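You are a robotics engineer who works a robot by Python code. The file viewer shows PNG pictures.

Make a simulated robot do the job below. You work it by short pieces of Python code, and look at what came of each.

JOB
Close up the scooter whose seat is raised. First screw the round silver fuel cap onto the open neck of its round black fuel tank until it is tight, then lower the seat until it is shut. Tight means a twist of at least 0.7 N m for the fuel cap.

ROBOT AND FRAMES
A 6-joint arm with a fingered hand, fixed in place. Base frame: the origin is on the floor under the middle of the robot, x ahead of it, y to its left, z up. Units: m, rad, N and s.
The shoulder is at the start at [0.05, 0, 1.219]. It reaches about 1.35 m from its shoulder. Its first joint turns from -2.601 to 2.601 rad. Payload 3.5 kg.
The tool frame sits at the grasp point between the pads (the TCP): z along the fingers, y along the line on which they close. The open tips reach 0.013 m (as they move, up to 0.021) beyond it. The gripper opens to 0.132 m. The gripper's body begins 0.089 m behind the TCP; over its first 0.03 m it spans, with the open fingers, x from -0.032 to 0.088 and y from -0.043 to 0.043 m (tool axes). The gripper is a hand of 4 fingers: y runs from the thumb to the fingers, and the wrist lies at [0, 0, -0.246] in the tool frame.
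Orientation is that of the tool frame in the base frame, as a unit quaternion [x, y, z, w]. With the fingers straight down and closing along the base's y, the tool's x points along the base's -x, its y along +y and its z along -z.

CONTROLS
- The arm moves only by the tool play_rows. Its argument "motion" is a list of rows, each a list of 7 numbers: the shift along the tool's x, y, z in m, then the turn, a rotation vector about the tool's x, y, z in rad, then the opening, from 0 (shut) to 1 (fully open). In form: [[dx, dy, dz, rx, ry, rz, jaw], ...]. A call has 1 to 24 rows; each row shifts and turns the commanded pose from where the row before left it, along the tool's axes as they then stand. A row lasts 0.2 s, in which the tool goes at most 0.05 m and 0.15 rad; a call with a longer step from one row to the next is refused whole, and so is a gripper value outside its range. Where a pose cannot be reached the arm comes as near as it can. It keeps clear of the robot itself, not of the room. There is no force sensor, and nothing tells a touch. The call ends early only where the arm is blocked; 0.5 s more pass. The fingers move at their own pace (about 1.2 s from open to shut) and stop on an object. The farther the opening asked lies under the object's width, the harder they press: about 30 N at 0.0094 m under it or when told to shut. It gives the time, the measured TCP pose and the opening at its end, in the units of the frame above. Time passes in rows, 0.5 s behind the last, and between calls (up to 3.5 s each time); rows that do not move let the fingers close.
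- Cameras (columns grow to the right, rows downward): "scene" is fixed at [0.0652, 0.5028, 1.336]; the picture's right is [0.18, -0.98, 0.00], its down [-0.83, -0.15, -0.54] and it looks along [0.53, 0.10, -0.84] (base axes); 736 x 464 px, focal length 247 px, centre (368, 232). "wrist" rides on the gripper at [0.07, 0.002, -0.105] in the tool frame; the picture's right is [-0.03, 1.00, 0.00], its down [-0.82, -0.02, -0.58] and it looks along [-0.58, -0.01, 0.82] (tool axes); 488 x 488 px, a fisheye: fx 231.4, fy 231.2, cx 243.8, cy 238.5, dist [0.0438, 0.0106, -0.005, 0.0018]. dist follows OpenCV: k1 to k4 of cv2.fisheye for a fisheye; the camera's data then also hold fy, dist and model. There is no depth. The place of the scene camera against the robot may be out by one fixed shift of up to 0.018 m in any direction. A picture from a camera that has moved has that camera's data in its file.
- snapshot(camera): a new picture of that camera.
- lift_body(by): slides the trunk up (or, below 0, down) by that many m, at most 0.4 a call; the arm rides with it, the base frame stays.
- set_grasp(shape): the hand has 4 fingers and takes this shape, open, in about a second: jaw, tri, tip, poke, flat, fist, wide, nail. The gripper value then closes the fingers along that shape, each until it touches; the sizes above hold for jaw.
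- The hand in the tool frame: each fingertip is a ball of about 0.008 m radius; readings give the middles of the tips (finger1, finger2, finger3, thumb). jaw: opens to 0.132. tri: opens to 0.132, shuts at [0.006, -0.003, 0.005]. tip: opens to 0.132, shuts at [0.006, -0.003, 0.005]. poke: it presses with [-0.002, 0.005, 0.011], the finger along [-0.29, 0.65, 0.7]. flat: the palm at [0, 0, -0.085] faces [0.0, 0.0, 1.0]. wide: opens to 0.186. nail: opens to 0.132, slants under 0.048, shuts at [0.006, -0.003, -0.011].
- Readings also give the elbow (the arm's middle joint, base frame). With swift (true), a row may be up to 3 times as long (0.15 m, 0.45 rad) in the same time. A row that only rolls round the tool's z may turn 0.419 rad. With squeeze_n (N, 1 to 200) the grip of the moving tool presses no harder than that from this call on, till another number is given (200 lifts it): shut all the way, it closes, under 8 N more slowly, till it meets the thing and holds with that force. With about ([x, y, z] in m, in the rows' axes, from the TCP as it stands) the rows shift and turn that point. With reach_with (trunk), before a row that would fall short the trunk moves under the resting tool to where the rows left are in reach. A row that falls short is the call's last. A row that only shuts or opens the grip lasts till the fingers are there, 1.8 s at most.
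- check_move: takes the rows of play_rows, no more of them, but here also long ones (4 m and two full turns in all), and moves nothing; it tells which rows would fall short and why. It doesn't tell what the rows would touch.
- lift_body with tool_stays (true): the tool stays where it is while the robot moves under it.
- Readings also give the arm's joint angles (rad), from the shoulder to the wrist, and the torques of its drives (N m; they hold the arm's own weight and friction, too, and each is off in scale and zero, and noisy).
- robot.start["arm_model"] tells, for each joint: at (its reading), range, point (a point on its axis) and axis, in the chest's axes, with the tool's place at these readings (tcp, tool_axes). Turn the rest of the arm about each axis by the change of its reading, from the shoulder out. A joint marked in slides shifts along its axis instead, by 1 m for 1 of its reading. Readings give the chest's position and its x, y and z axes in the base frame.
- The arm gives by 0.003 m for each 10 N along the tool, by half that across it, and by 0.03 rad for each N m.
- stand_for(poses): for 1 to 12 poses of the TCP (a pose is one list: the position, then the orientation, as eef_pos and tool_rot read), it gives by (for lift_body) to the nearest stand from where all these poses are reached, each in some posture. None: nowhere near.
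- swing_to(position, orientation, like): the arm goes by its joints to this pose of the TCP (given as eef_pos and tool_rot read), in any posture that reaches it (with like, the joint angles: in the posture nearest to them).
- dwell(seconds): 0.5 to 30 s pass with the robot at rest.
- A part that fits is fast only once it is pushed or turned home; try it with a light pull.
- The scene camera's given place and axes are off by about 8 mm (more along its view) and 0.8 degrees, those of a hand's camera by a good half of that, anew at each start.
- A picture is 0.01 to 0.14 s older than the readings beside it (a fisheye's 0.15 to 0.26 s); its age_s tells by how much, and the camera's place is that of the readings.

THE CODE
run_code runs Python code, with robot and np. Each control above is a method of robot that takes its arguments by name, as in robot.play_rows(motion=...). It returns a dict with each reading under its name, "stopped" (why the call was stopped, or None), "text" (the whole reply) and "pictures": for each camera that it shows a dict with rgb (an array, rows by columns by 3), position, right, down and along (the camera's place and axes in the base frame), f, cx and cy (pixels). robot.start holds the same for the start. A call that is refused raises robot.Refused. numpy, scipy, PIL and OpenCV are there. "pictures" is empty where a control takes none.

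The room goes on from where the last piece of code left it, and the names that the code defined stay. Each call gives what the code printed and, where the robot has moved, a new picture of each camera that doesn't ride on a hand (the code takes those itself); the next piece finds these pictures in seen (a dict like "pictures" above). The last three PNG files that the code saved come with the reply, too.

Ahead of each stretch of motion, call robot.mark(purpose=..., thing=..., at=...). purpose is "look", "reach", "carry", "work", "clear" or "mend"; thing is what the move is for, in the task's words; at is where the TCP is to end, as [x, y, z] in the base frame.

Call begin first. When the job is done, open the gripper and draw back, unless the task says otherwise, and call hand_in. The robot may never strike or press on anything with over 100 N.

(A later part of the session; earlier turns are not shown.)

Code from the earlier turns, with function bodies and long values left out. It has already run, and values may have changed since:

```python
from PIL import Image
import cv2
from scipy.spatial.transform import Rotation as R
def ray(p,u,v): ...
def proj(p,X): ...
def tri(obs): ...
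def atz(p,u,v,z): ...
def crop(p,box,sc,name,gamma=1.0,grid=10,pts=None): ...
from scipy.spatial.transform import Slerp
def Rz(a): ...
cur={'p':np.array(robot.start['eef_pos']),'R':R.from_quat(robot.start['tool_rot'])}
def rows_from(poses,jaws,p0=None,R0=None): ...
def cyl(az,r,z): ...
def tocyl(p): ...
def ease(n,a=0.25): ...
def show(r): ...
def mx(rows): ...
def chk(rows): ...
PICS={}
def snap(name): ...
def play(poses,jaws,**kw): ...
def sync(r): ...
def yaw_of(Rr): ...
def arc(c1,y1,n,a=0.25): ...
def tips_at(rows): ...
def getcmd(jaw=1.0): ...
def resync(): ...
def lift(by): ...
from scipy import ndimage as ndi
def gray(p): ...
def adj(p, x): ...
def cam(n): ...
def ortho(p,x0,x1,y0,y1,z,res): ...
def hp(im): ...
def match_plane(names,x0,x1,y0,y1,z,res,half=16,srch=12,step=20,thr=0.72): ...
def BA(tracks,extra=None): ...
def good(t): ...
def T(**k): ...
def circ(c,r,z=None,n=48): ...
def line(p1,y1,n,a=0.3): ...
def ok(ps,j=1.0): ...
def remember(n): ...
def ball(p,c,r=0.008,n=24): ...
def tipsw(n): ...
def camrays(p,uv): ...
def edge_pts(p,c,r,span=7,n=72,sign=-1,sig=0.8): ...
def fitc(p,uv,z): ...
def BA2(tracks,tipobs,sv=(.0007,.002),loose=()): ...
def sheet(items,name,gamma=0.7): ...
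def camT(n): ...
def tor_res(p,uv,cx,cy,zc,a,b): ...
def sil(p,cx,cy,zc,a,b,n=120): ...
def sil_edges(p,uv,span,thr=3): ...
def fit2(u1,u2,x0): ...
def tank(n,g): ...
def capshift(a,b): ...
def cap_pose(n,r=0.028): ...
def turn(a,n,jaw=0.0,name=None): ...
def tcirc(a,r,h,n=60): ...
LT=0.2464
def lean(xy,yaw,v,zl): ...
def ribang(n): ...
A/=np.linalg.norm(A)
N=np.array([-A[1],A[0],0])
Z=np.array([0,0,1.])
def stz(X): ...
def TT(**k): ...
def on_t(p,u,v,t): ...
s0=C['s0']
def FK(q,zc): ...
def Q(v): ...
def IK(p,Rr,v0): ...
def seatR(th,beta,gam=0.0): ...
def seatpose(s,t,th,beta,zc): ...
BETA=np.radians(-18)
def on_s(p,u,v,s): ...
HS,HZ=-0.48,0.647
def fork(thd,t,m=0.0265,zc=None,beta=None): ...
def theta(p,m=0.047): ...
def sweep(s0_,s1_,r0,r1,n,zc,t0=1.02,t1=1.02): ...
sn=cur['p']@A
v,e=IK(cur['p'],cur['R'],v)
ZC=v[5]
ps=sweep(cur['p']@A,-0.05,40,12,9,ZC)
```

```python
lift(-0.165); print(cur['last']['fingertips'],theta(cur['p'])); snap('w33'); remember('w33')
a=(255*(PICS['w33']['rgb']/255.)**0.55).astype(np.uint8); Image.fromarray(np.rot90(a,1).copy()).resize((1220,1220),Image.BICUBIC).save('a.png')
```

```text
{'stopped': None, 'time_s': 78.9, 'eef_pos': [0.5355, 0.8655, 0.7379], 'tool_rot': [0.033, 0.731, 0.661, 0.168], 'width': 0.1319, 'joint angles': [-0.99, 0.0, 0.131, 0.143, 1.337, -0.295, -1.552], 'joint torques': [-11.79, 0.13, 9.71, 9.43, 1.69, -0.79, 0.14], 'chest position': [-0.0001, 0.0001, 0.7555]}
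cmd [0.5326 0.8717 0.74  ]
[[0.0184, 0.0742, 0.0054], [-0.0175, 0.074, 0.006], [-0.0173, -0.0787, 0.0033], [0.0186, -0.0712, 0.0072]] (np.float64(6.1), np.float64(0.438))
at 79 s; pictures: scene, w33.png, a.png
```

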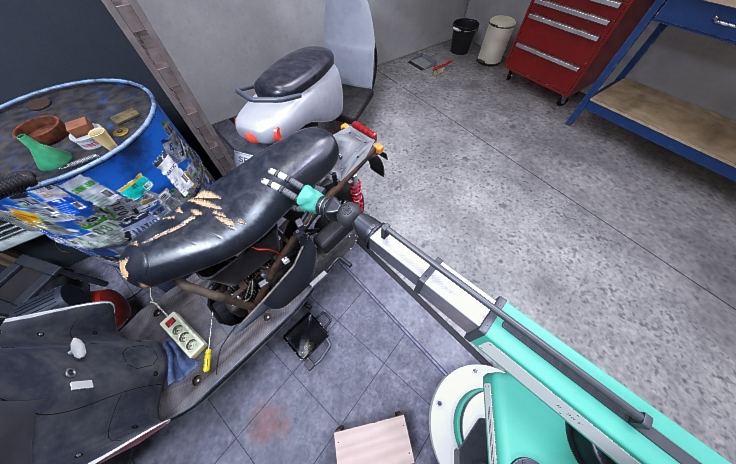

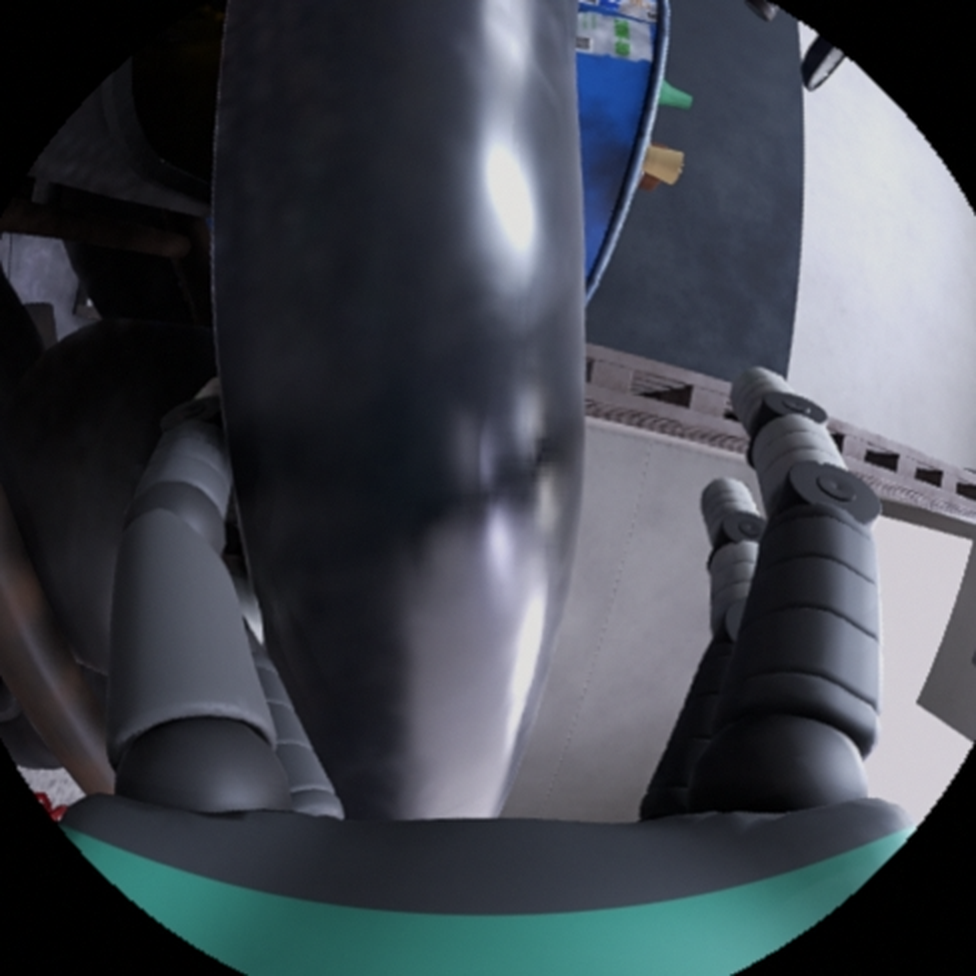

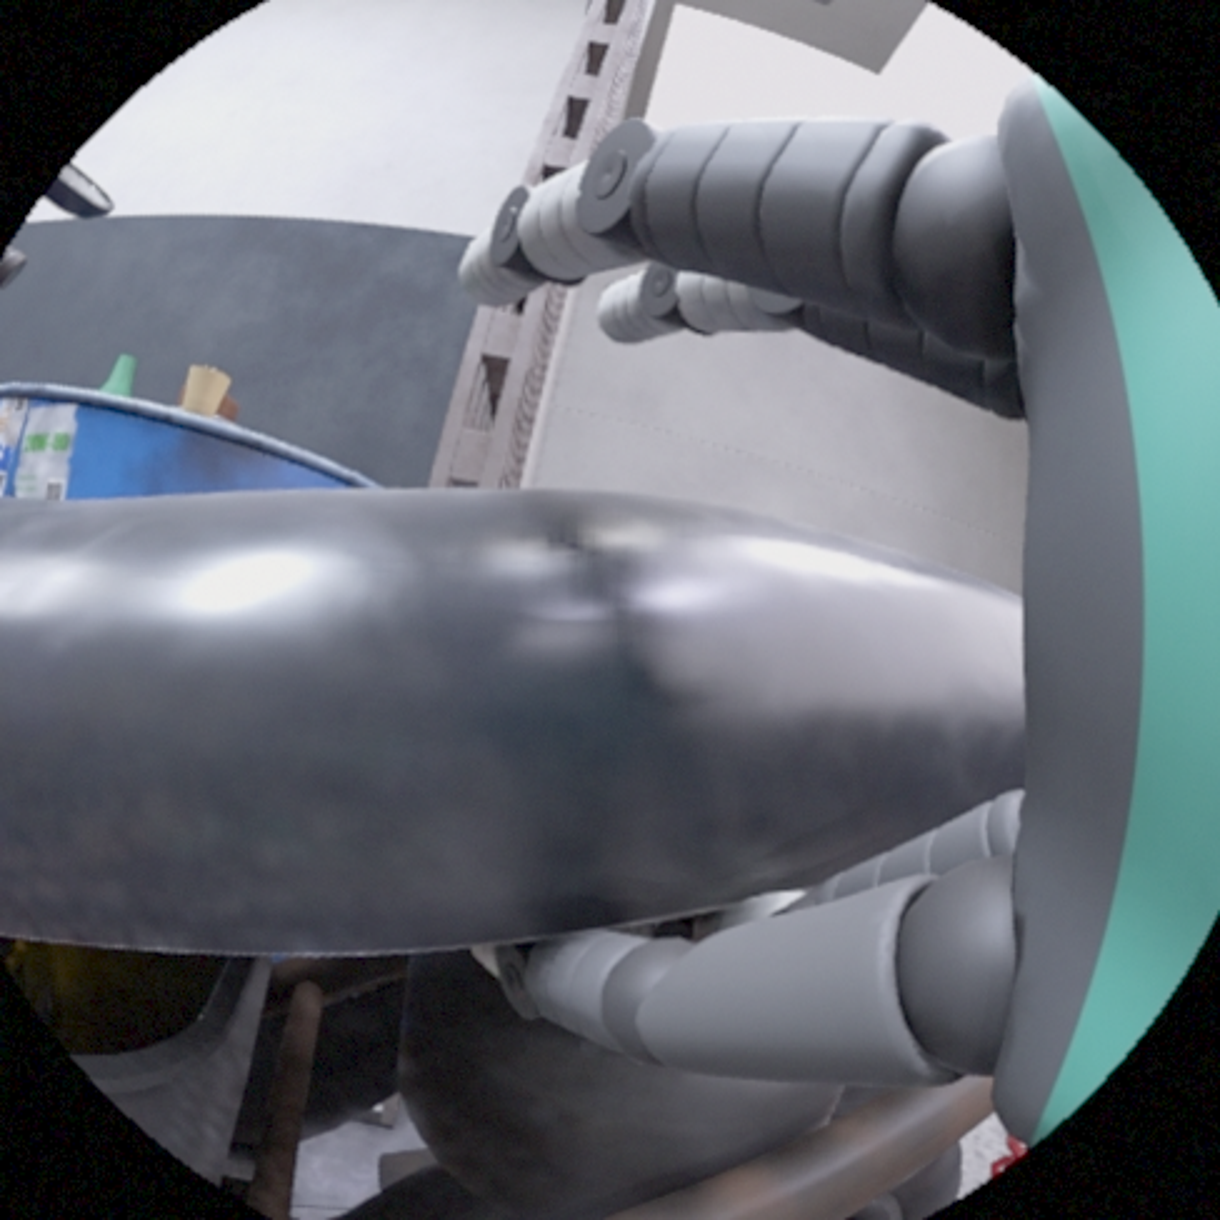

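```python
lift(-0.028); print(cur['last']['fingertips'],theta(cur['p'])); snap('w34'); remember('w34')
a=(255*(PICS['w34']['rgb']/255.)**0.5).astype(np.uint8); Image.fromarray(np.rot90(a,1).copy()).resize((1220,1220),Image.BICUBIC).save('a.png')
```

```text
{'stopped': None, 'time_s': 79.9, 'eef_pos': [0.533, 0.8718, 0.712], 'tool_rot': [0.033, 0.729, 0.663, 0.166], 'width': 0.131, 'joint angles': [-0.995, 0.0, 0.134, 0.145, 1.347, -0.295, -1.557], 'joint torques': [0.24, 0.13, -0.18, -0.05, 0.32, 0.15, 0.01], 'chest position': [-0.0005, 0.0012, 0.7276]}
cmd [0.5328 0.8717 0.7118]
[[0.0184, 0.0742, 0.0054], [-0.0175, 0.074, 0.006], [-0.0178, -0.0705, 0.0071], [0.0187, -0.0727, 0.0063]] (np.float64(2.4), np.float64(0.433))
at 80 s; pictures: scene, w34.png, a.png
```

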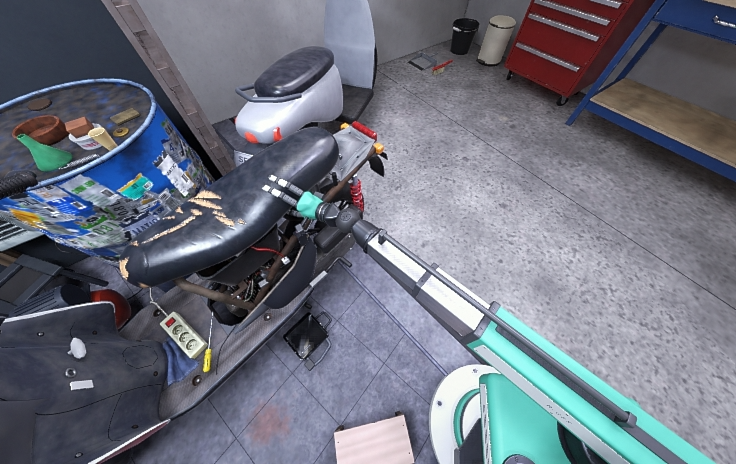

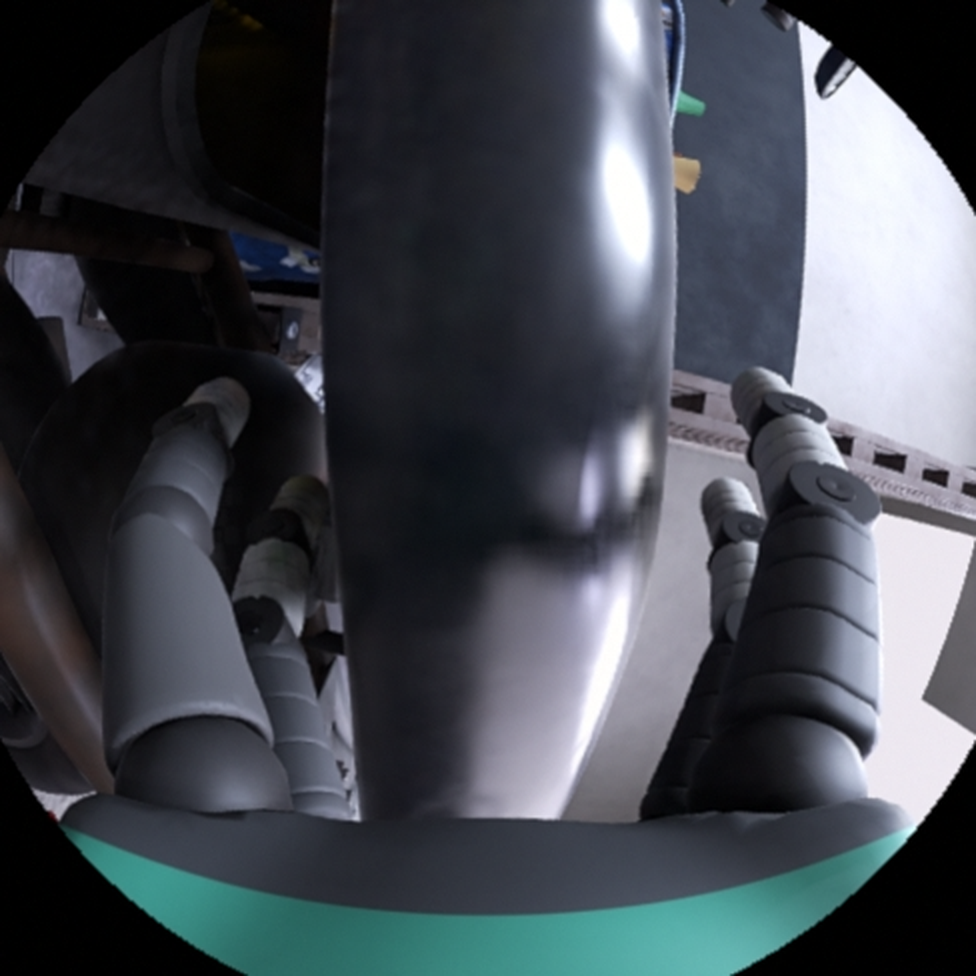

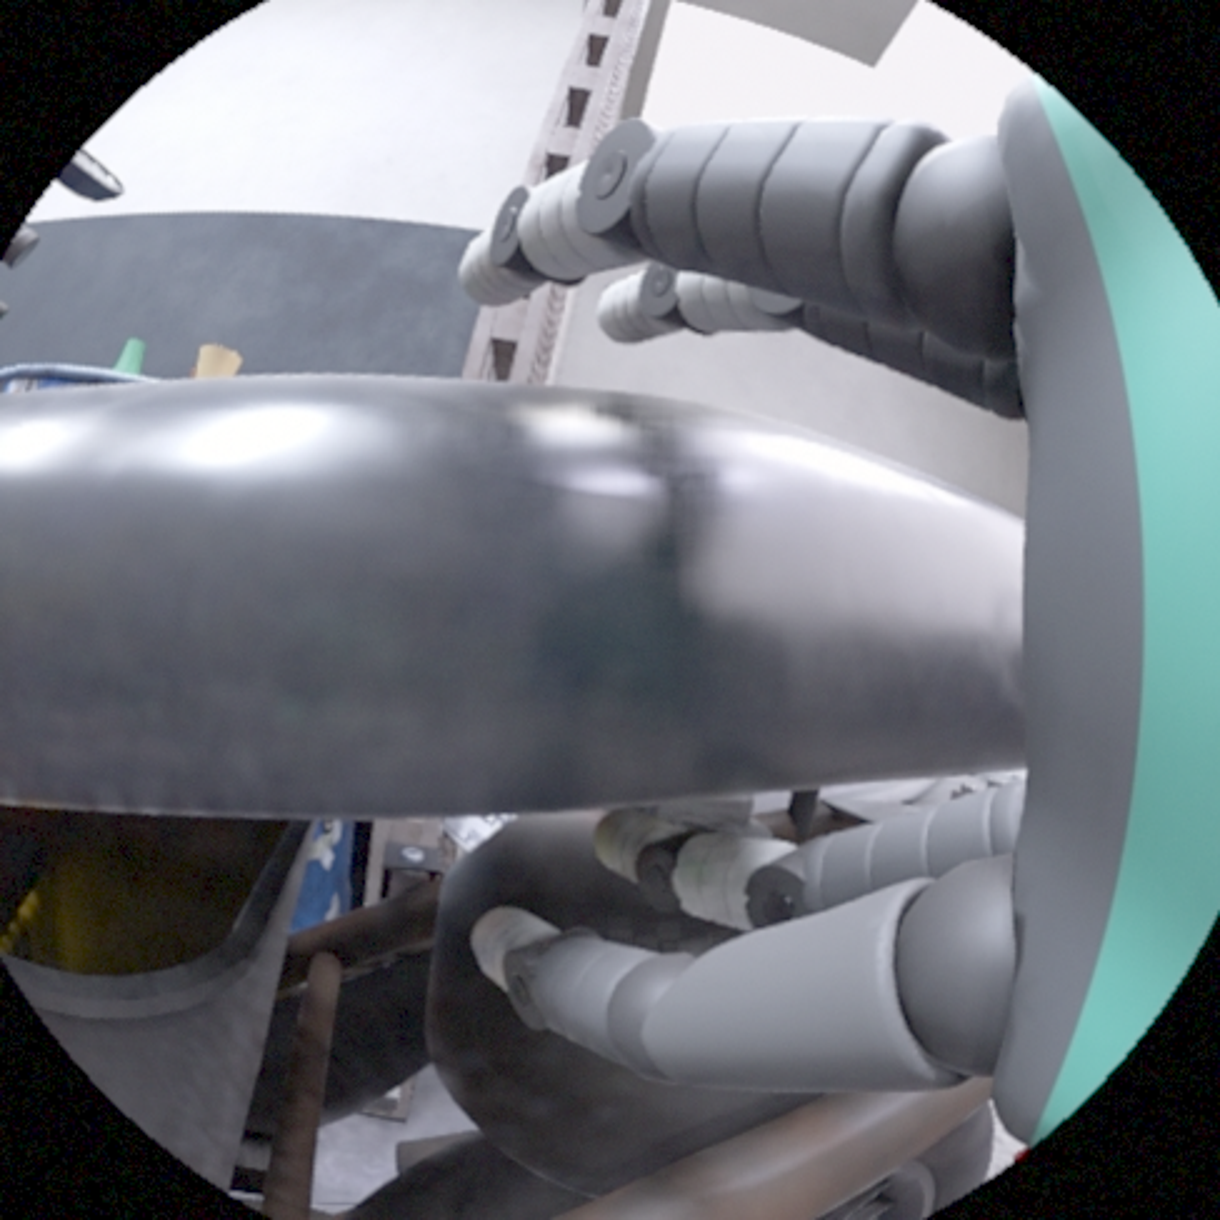

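```python
PICS['s6']=seen['scene']
p0=cur['p'].copy(); ps=[(p0-N*0.19*k,cur['R']) for k in ease(7,0.3)]
robot.mark(purpose='clear',thing='seat',at=[float(x) for x in ps[-1][0].round(3)])
if ok(ps,1.0): r=play(ps,1.0); print(r['fingertips'])
```

```text
(7, np.float64(0.0364), np.float64(0.0)) every row is in reach
{'stopped': None, 'time_s': 81.9, 'eef_pos': [0.4277, 0.7148, 0.7123], 'tool_rot': [0.033, 0.729, 0.663, 0.166], 'width': 0.1317, 'joint angles': [-1.0, 0.0, 0.038, 0.051, 1.342, -0.288, -1.553], 'joint torques': [0.17, 0.15, 0.08, 0.25, 0.35, 0.15, 0.0], 'chest position': [-0.0005, 0.0012, 0.7276]}
err [0.0017 0.0003 0.0005] [-0.0018  0.     -0.0015]
[[0.0184, 0.0742, 0.0054], [-0.0175, 0.074, 0.006], [-0.018, -0.0735, 0.0058], [0.0181, -0.0739, 0.0049]]
at 82 s; pictures: scene
```

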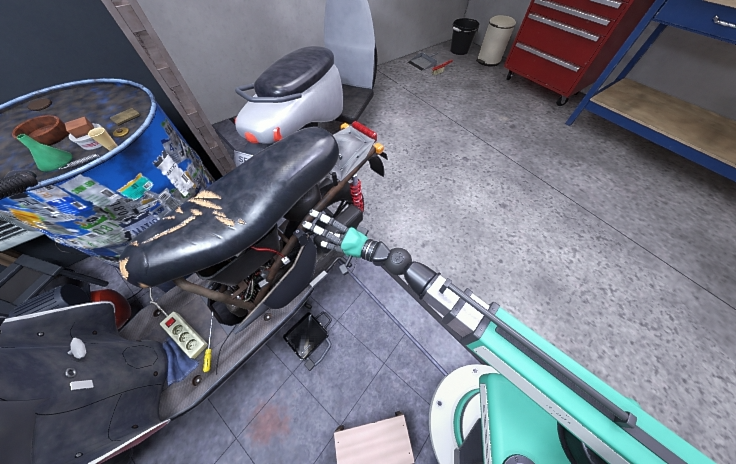

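```python
snap('w35'); remember('w35'); c35=cam('w35'); print(stz(c35['position']))
def view(p,fwd,up,f,W_,H_,gamma,name,pts=None):
    fwd=fwd/np.linalg.norm(fwd); rt=np.cross(fwd,up);rt/=np.linalg.norm(rt);dn=np.cross(fwd,rt)
    U,V=np.meshgrid(np.arange(W_)-W_/2,np.arange(H_)-H_/2); D=fwd+U[...,None]/f*rt+V[...,None]/f*dn
    uv=proj(p,p['position']+D.reshape(-1,3)).astype(np.float32)
    im=cv2.remap((255*(p['rgb']/255.)**gamma).astype(np.uint8),uv[:,0].reshape(U.shape),uv[:,1].reshape(U.shape),cv2.INTER_CUBIC)
    if pts is not None:
        for P in pts:
            d=P-p['position']; cv2.circle(im,(int(W_/2+f*(d@rt)/(d@fwd)),int(H_/2+f*(d@dn)/(d@fwd))),3,(0,255,0),-1)
    Image.fromarray(im).save(name)
posts=[np.array([0.6896,0.7416,0.679]),np.array([0.794,0.8924,0.679])]
view(c35,N,Z,600,1600,700,0.5,'a.png',posts)
view(c35,posts[0]-c35['position'],Z,1800,1400,700,0.5,'b.png',posts)
```

```text
[-0.08   0.716  0.706]
at 82 s; pictures: w35.png, a.png, b.png
```

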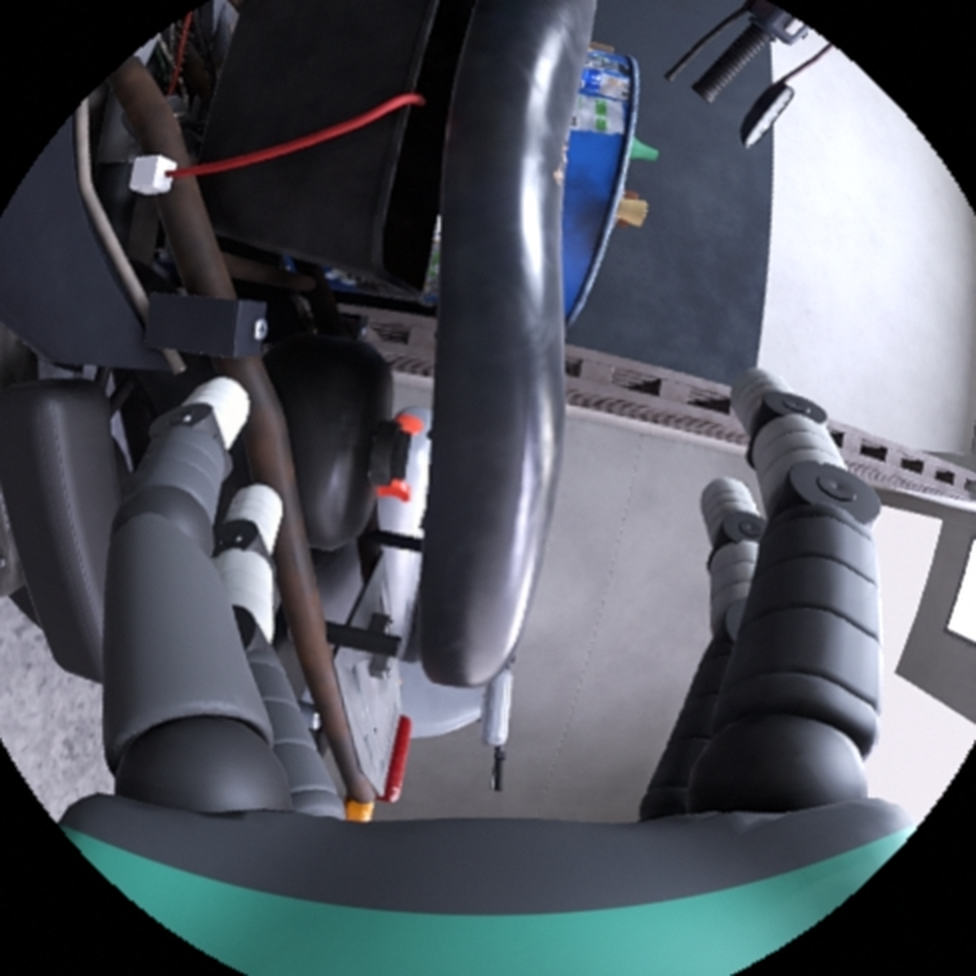

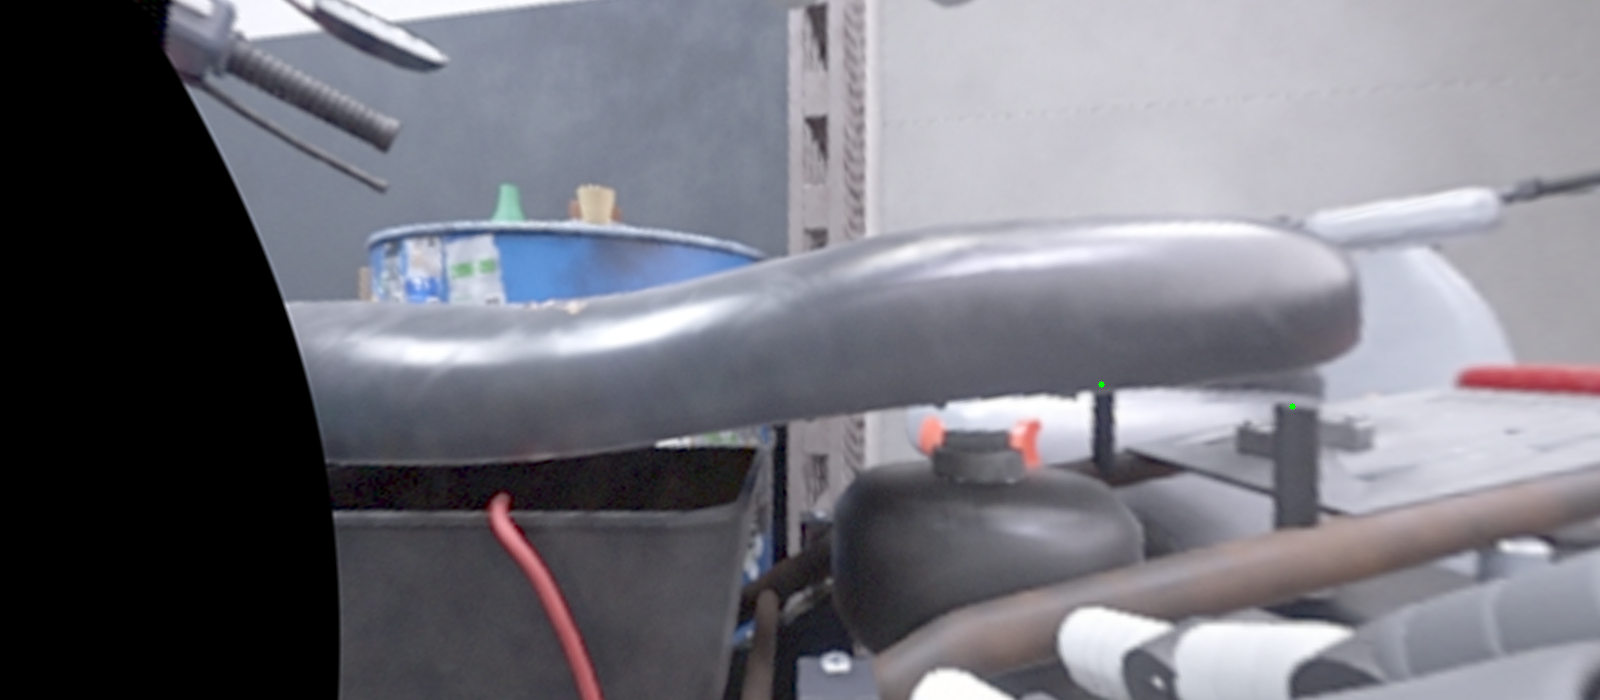

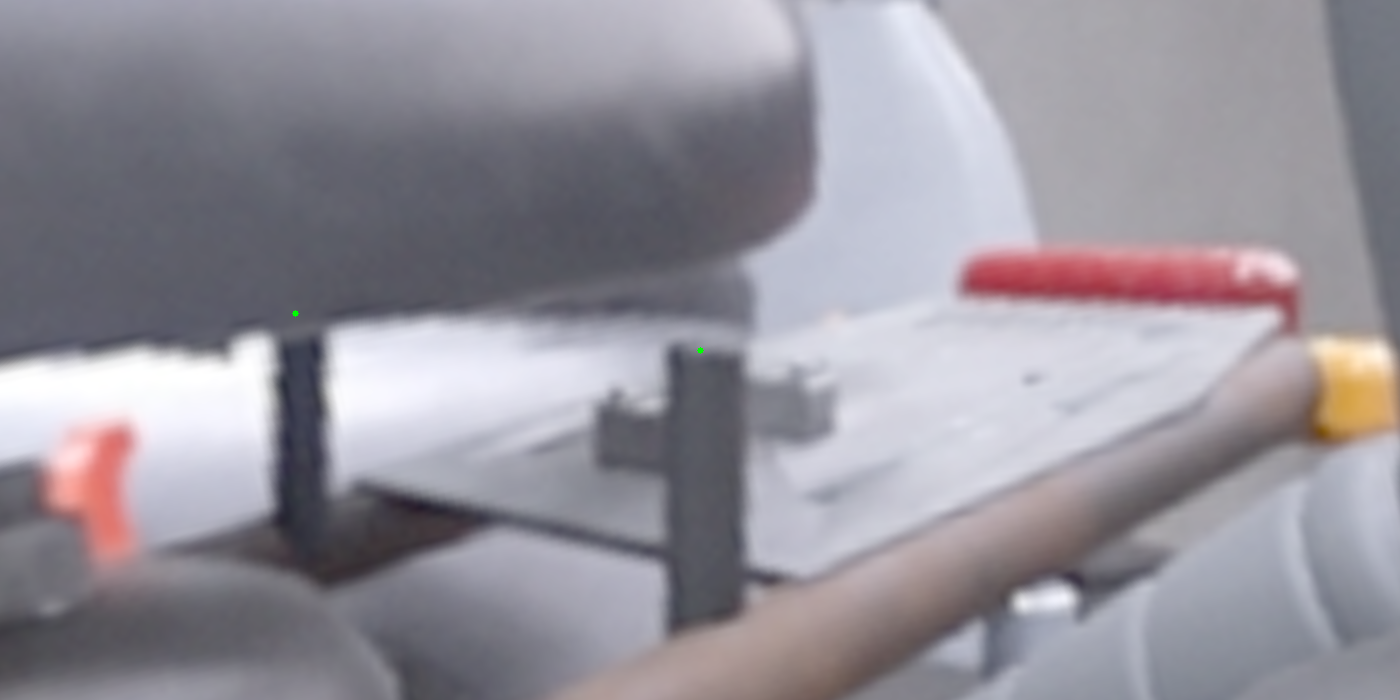

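```python
PICS['s7']=seen['scene']
PP=0.15*A+1.09*N
robot.mark(purpose='reach',thing='seat',at=[float(PP[0]),float(PP[1]),0.81])
lift(0.27)
v,e=IK(cur['p'],cur['R'],[-1.0,0.089,1.342,-0.288,-1.553,0.998]); ZC=v[5]; print(v.round(3),e)
dz_=np.radians(62); DH=np.array([np.cos(dz_),np.sin(dz_),0])
def presspose(phd):
    ph=np.radians(phd); z=np.cos(ph)*DH-np.sin(ph)*Z; x=np.cross(Z,DH); Rr=R.from_matrix(np.array([x,np.cross(z,x),z]).T)
    return PP+Z*(ZC-LT*np.sin(ph)),Rr
pa,Ra=presspose(47); p0,R0=cur['p'].copy(),cur['R']; sl=Slerp([0,1],R.concatenate([R0,Ra])); ps=[]
for k in ease(12,0.25):
    Rr=sl(min(k,1.0)); p=p0+(pa-p0)*k; p[2]=ZC+LT*Rr.apply([0,0,1])[2]; ps.append((p,Rr))
for p_ in ps: v,e=IK(*p_,v); print(v.round(2),end=';')
print()
if ok(ps,0.0): r=play(ps,0.0); print(r['fingertips'])
```

```text
{'stopped': None, 'time_s': 85.4, 'eef_pos': [0.4265, 0.7146, 0.98], 'tool_rot': [0.032, 0.728, 0.664, 0.166], 'width': 0.1317, 'joint angles': [-1.0, 0.0, 0.04, 0.051, 1.353, -0.29, -1.562], 'joint torques': [0.11, 0.16, -0.3, -0.07, 0.42, 0.31, -0.04], 'chest position': [0.0014, 0.0, 0.9954]}
cmd [0.4275 0.7148 0.9813]
[-1.     0.089  1.338 -0.289 -1.547  0.998] 2.1766185728799845e-11
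[-0.99  0.1   1.26 -0.29 -1.47  1.  ];[-0.98  0.11  1.12 -0.31 -1.31  1.  ];[-0.96  0.14  0.93 -0.34 -1.12  1.  ];[-0.94  0.17  0.76 -0.39 -0.93  1.  ];[-0.92  0.2   0.62 -0.45 -0.78  1.  ];[-0.9   0.24  0.52 -0.51 -0.67  1.  ];[-0.88  0.27  0.43 -0.58 -0.57  1.  ];[-0.87  0.31  0.36 -0.65 -0.49  1.  ];[-0.85  0.35  0.3  -0.72 -0.43  1.  ];[-0.84  0.39  0.26 -0.78 -0.38  1.  ];[-0.84  0.41  0.24 -0.83 -0.35  1.  ];[-0.83  0.42  0.23 -0.85 -0.33  1.  ];
(12, np.float64(0.0393), np.float64(0.0873)) every row is in reach
{'stopped': None, 'time_s': 88.2, 'eef_pos': [0.7317, 0.8097, 0.8158], 'tool_rot': [0.228, 0.906, 0.347, 0.081], 'width': 0.0517, 'joint angles': [-0.831, 0.0, 0.206, 0.215, 0.227, -0.873, -0.328], 'joint torques': [-0.28, 0.13, 6.44, 5.58, -0.22, -0.09, -0.07], 'chest position': [-0.0014, -0.002, 0.9973]}
err [-0.005  -0.0075 -0.0016] [-0.0139  0.0204  0.0001]
[[0.0181, 0.0358, 0.0045], [-0.0187, 0.0371, 0.0057], [-0.0178, -0.0293, 0.0045], [0.0195, -0.0292, 0.0031]]
at 88 s; pictures: scene
```

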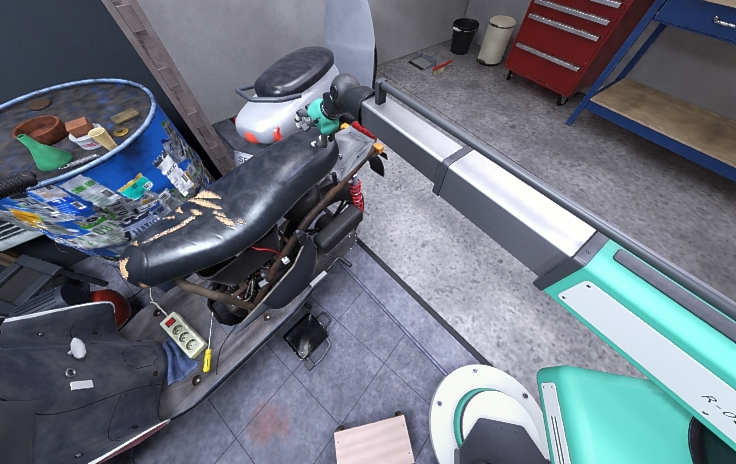

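```python
snap('w36'); PICS['s8']=seen['scene']; print(cur['last']['text'])
print(robot.check_move(motion=[[0,0,0,0,0,0,0]])['text'])
def pair(a,b,box,sc,name):
    ims=[]
    for n in (a,b):
        crop(PICS[n],box,sc,name,0.6); ims.append(np.array(Image.open(name)))
    Image.fromarray(np.hstack(ims)).save(name)
pair('s7','s8',(260,90,360,210),8,'a.png')
```

```text
time_s: 88.2
eef_pos: [0.7317, 0.8097, 0.8158]
tool_rot: [0.228, 0.906, 0.347, 0.081]
width: 0.0517
shape: jaw
fingertips: [[0.0181, 0.0358, 0.0045], [-0.0187, 0.0371, 0.0057], [-0.0178, -0.0293, 0.0045], [0.0195, -0.0292, 0.0031]]
joint angles: [-0.831, 0.0, 0.206, 0.215, 0.227, -0.873, -0.328]
joint torques: [-0.28, 0.13, 6.44, 5.58, -0.22, -0.09, -0.07]
elbow: [0.5883, 0.596, 0.9954]
joints allow a turn about the tool's z of: [3.316, -2.618]
trunk travel left (down, up): [-0.663, 0.307]
chest position: [-0.0014, -0.002, 0.9973]
chest axes: [[1.0, 0.0, 0.0015], [0.0, 1.0, 0.0018], [-0.0015, -0.0018, 1.0]]
every row is in reach
fingertips at the last pose, as now bent (base frame): [[0.734, 0.852, 0.839], [0.767, 0.836, 0.839], [0.744, 0.793, 0.795], [0.711, 0.809, 0.796]]
at 88 s; pictures: scene, w36.png, a.png
```

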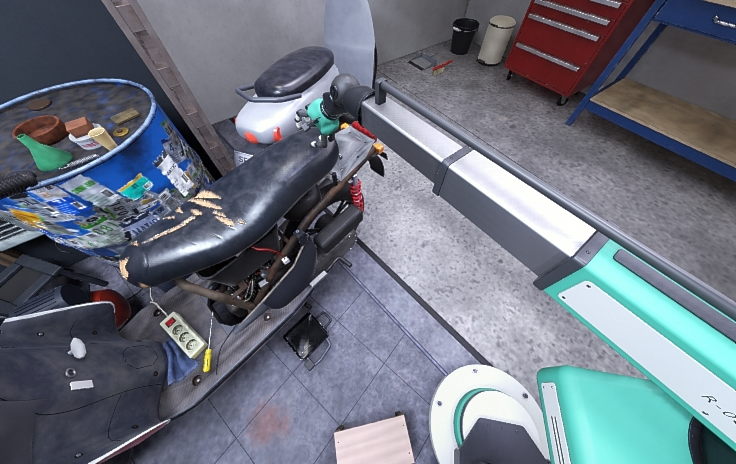

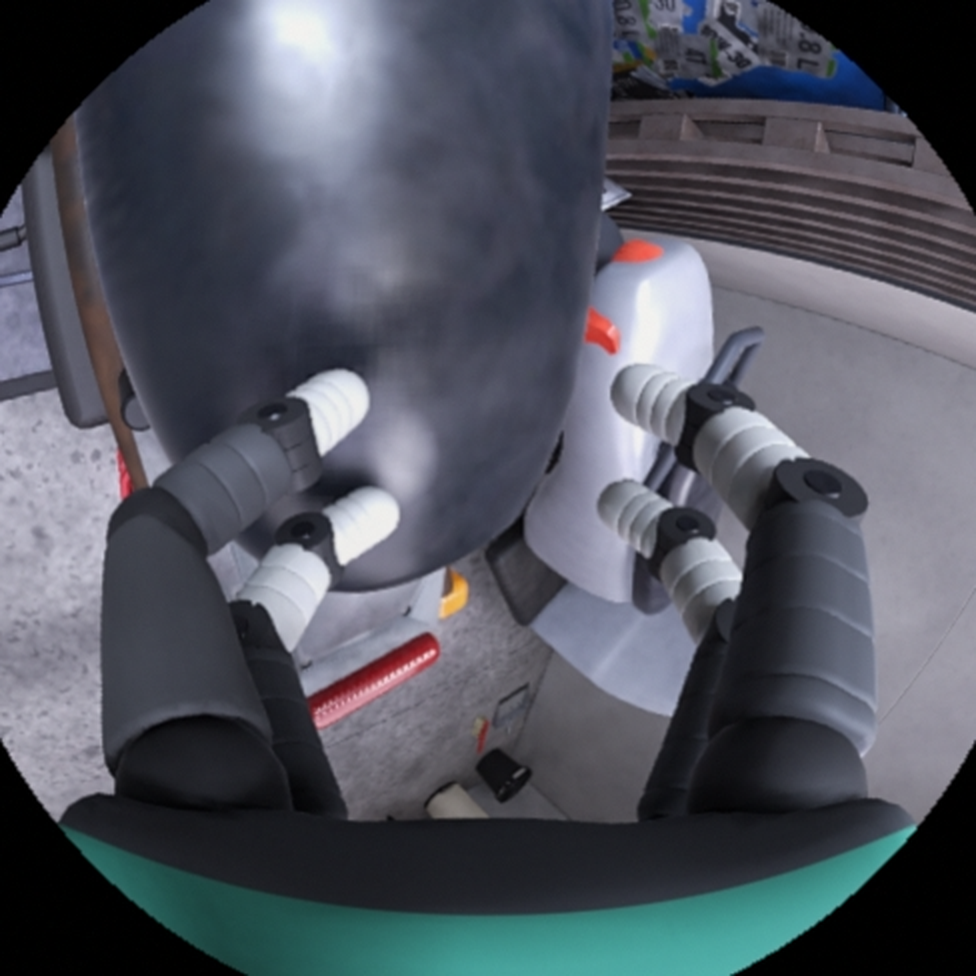

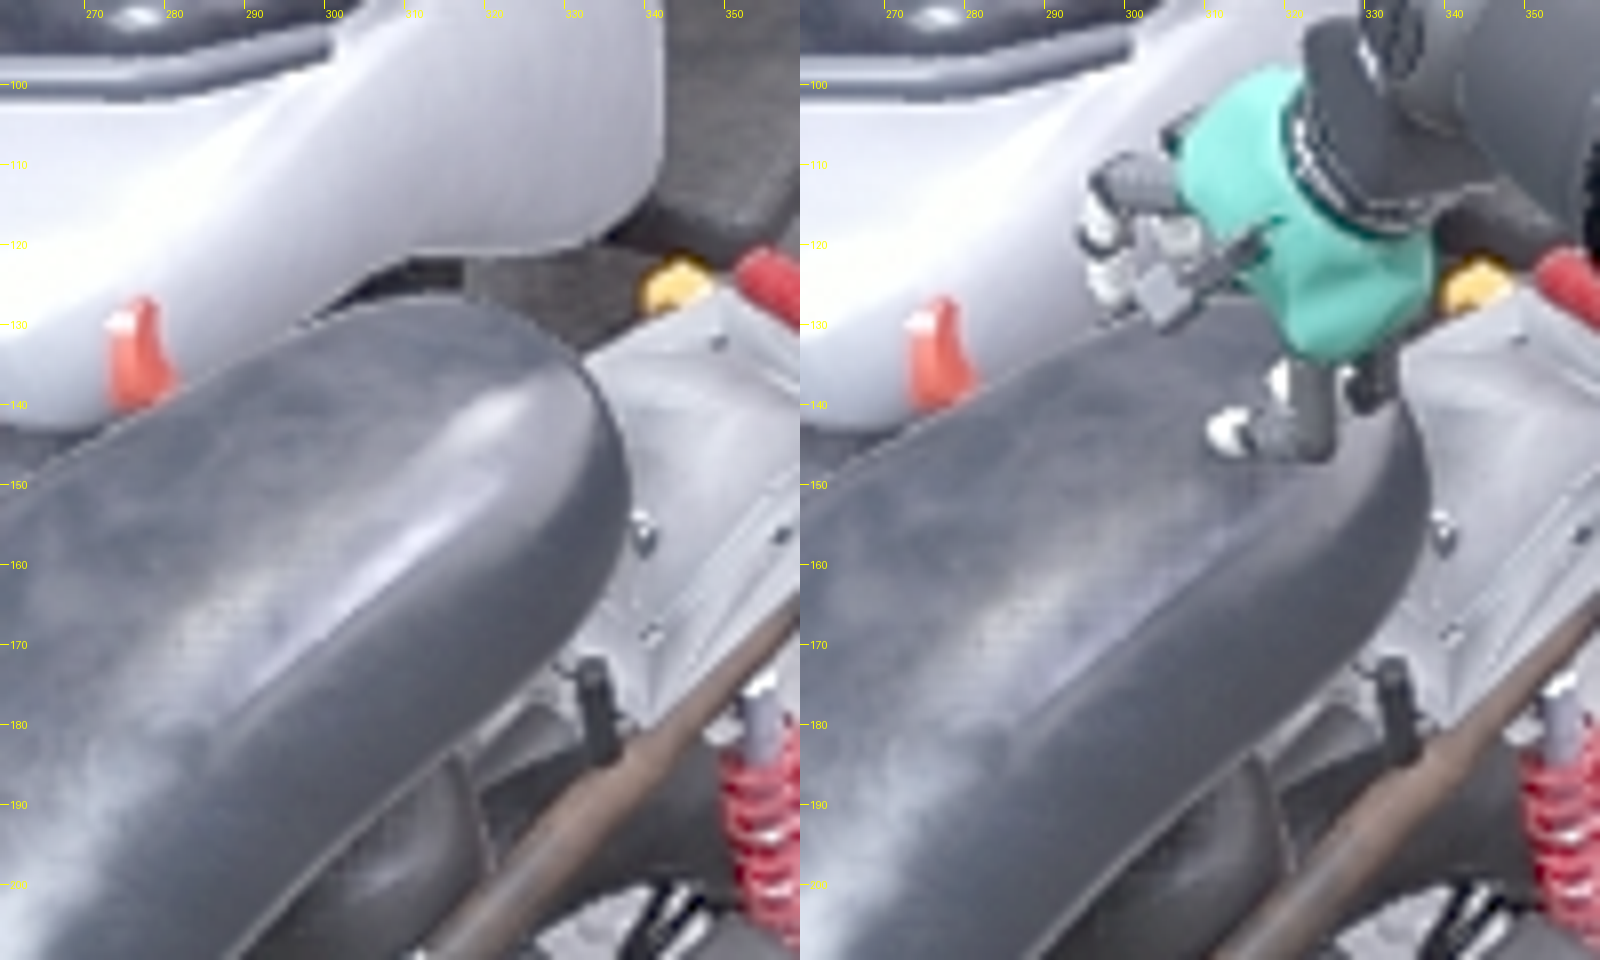

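```python
robot.mark(purpose='work',thing='seat',at=[0.735,0.815,0.806])
lift(-0.010); print(cur['last']['fingertips'])
PICS['s9']=robot.snapshot(camera='scene')['pictures']['scene']
def edge_shift(a,b):
    out=[]
    for (u,v,du,dv) in ((337.5,153,1,0),(333,167,0.8,0.6),(322,178,0.66,0.75),(285,136.5,-0.45,-0.9),(275,142,-0.5,-0.87)):
        s=np.arange(-4,4,0.05); res=[]
        for n in (a,b):
            g=ndi.gaussian_filter(gray(PICS[n]),0.6); pr=np.mean([ndi.map_coordinates(g,[v+s*dv+k*du,u+s*du-k*dv],order=3) for k in (-1,0,1)],0); res.append(s[np.abs(np.gradient(pr)).argmax()])
        out.append(round(res[1]-res[0],2))
    return out
print(edge_shift('s7','s8'),edge_shift('s7','s9'))
P=0.2*A+1.05*N+0.72*Z; print('px per cm down',proj(s0,P-0.01*Z)-proj(s0,P))
```

```text
{'stopped': None, 'time_s': 89.0, 'eef_pos': [0.735, 0.8138, 0.8059], 'tool_rot': [0.225, 0.903, 0.354, 0.089], 'width': 0.0237, 'joint angles': [-0.833, 0.0, 0.206, 0.216, 0.223, -0.853, -0.333], 'joint torques': [-2.08, 0.17, 2.32, 2.24, 0.36, 0.38, 0.01], 'chest position': [-0.0008, -0.0005, 0.9884]}
cmd [0.7353 0.8164 0.8076]
[[0.0173, 0.0232, 0.0046], [-0.018, 0.0235, 0.0047], [-0.0182, -0.0137, 0.0032], [0.0182, -0.0142, 0.0048]]
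[np.float64(0.0), np.float64(0.0), np.float64(0.0), np.float64(-0.1), np.float64(0.05)] [np.float64(0.0), np.float64(0.0), np.float64(0.0), np.float64(-0.15), np.float64(0.0)]
px per cm down [[0.34796269 2.21662523]]
at 89 s; pictures: scene
```

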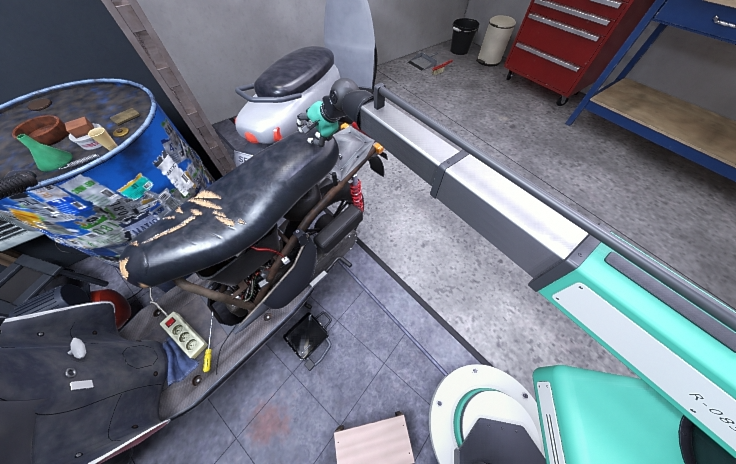

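```python
robot.mark(purpose='work',thing='seat',at=[0.735,0.815,0.794])
lift(-0.015); print(cur['last']['fingertips'])
PICS['s10']=robot.snapshot(camera='scene')['pictures']['scene']; print(edge_shift('s7','s10')); snap('w37');
```

```text
{'stopped': None, 'time_s': 90.0, 'eef_pos': [0.7338, 0.8111, 0.7956], 'tool_rot': [0.226, 0.903, 0.354, 0.09], 'width': 0.0001, 'joint angles': [-0.831, 0.0, 0.204, 0.215, 0.22, -0.852, -0.332], 'joint torques': [-2.6, 0.17, 9.6, 9.3, 0.13, -0.97, 0.01], 'chest position': [-0.0018, -0.0016, 0.9732]}
cmd [0.7357 0.8161 0.7925]
[[0.0177, 0.0143, 0.0062], [-0.0181, 0.0155, 0.0059], [-0.0182, 0.0024, 0.0014], [0.0196, 0.002, 0.0022]]
[np.float64(0.05), np.float64(0.0), np.float64(0.0), np.float64(-0.05), np.float64(0.0)]
at 90 s; pictures: scene, w37.png
```

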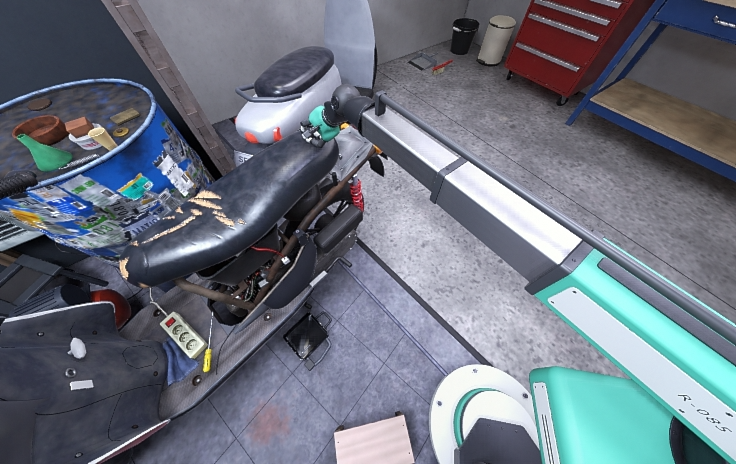

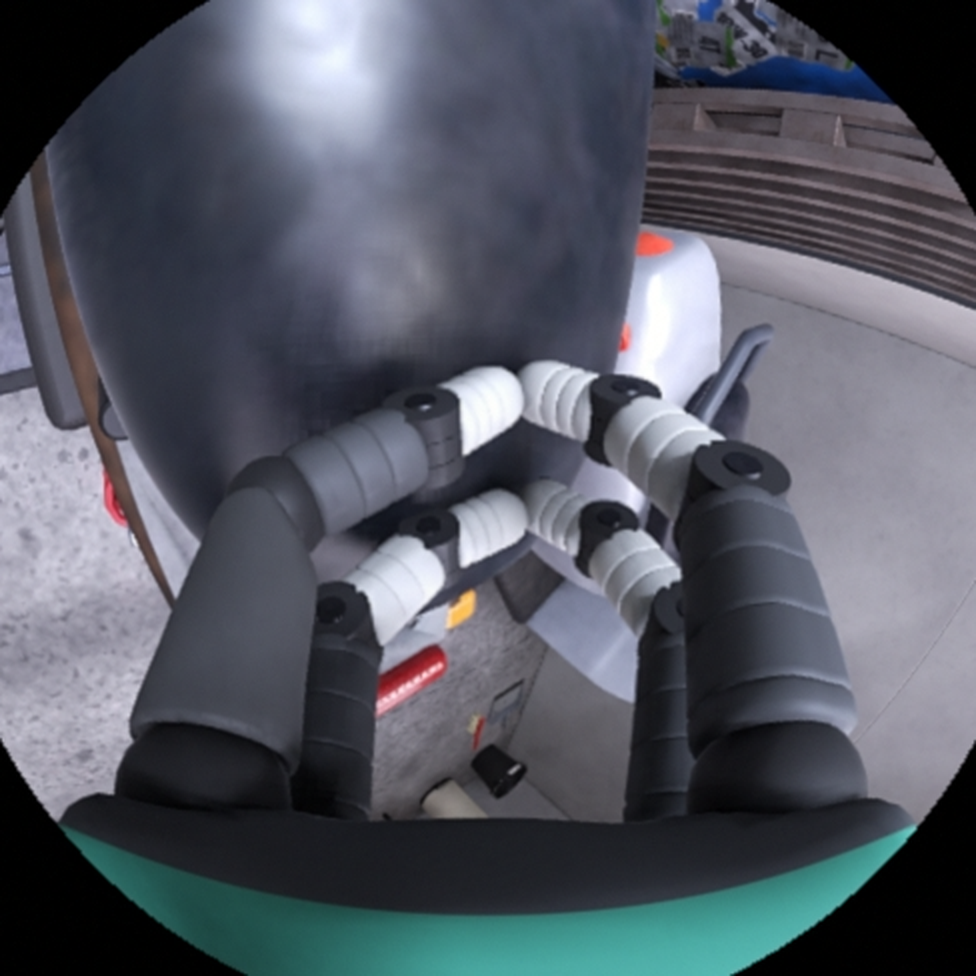

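```python
robot.mark(purpose='work',thing='seat',at=[0.735,0.815,0.787])
lift(-0.009); print(cur['last']['fingertips'])
PICS['s11']=robot.snapshot(camera='scene')['pictures']['scene']; print(edge_shift('s7','s11'))
```

```text
{'stopped': None, 'time_s': 90.8, 'eef_pos': [0.7328, 0.8078, 0.7895], 'tool_rot': [0.228, 0.9, 0.36, 0.095], 'width': 0.0001, 'joint angles': [-0.833, 0.0, 0.202, 0.213, 0.216, -0.838, -0.326], 'joint torques': [-3.95, 0.14, 10.48, 10.19, -0.39, -3.73, -0.04], 'chest position': [-0.0021, -0.0026, 0.9634]}
cmd [0.7356 0.8158 0.7835]
[[0.0185, 0.0149, 0.0067], [-0.0176, 0.0175, 0.0083], [-0.0178, 0.0095, -0.0023], [0.0184, 0.0072, 0.0003]]
[np.float64(0.05), np.float64(0.0), np.float64(0.0), np.float64(-0.1), np.float64(0.0)]
at 91 s; pictures: scene
```

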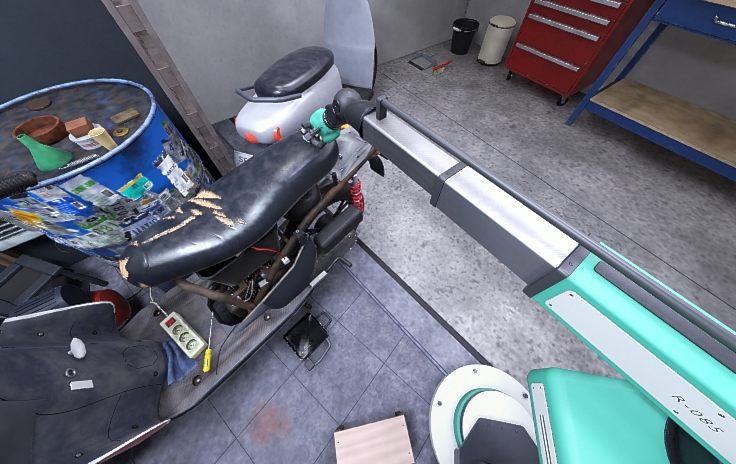

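```python
v,e=IK(cur['p'],cur['R'],v); ZC=v[5]; p0=cur['p'].copy(); ps=[]; js=[]
for i,k in enumerate(ease(11,0.3)):
    ph=47-27*(1-(1-k)**2); p,Rr=presspose(ph); p[:2]=p0[:2]-0.30*k**1.5*np.array([0.645,0.764]); ps.append((p,Rr)); js.append(0.0 if i<3 else 1.0)
robot.mark(purpose='clear',thing='seat',at=[float(x) for x in ps[-1][0].round(3)])
if ok(ps,js): r=play(ps,js); print(r['fingertips'])
```

```text
(11, np.float64(0.0477), np.float64(0.0853)) every row is in reach
{'stopped': None, 'time_s': 93.6, 'eef_pos': [0.5409, 0.5877, 0.8795], 'tool_rot': [0.199, 0.795, 0.556, 0.137], 'width': 0.1317, 'joint angles': [-0.784, 0.0, 0.026, 0.035, 0.679, -0.457, -0.73], 'joint torques': [0.02, 0.14, 0.18, 0.29, 0.31, 0.67, 0.04], 'chest position': [-0.0011, -0.0005, 0.964]}
err [-0.0012  0.0011  0.0001] [-0.0001  0.004   0.0006]
[[0.0179, 0.074, 0.0053], [-0.0178, 0.0734, 0.0069], [-0.018, -0.0745, 0.005], [0.0188, -0.0735, 0.0048]]
at 94 s; pictures: scene
```

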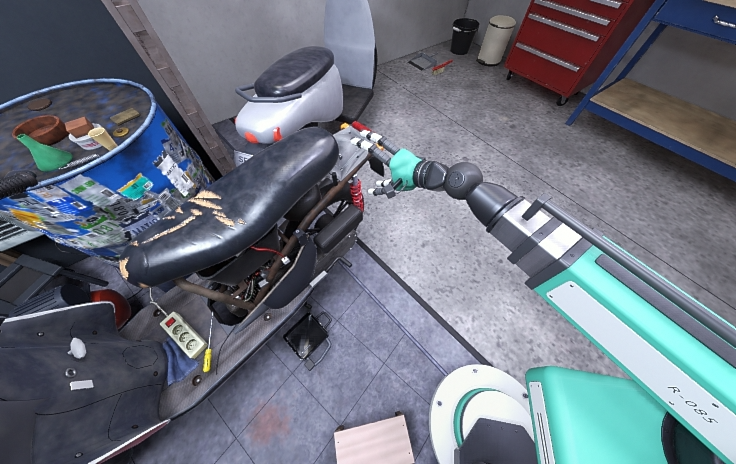

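```python
PICS['s12']=robot.snapshot(camera='scene')['pictures']['scene']; print(edge_shift('s7','s12'))
snap('w38')
pair('s0','s12',(100,100,420,420),3,'a.png')
c35=cam('w35'); view(c35,np.array([0.6375,0.886,0.64])-c35['position'],Z,3000,1000,500,0.45,'b.png')
```

```text
[np.float64(0.0), np.float64(0.0), np.float64(0.0), np.float64(-0.05), np.float64(0.0)]
at 94 s; pictures: w38.png, a.png, b.png
```

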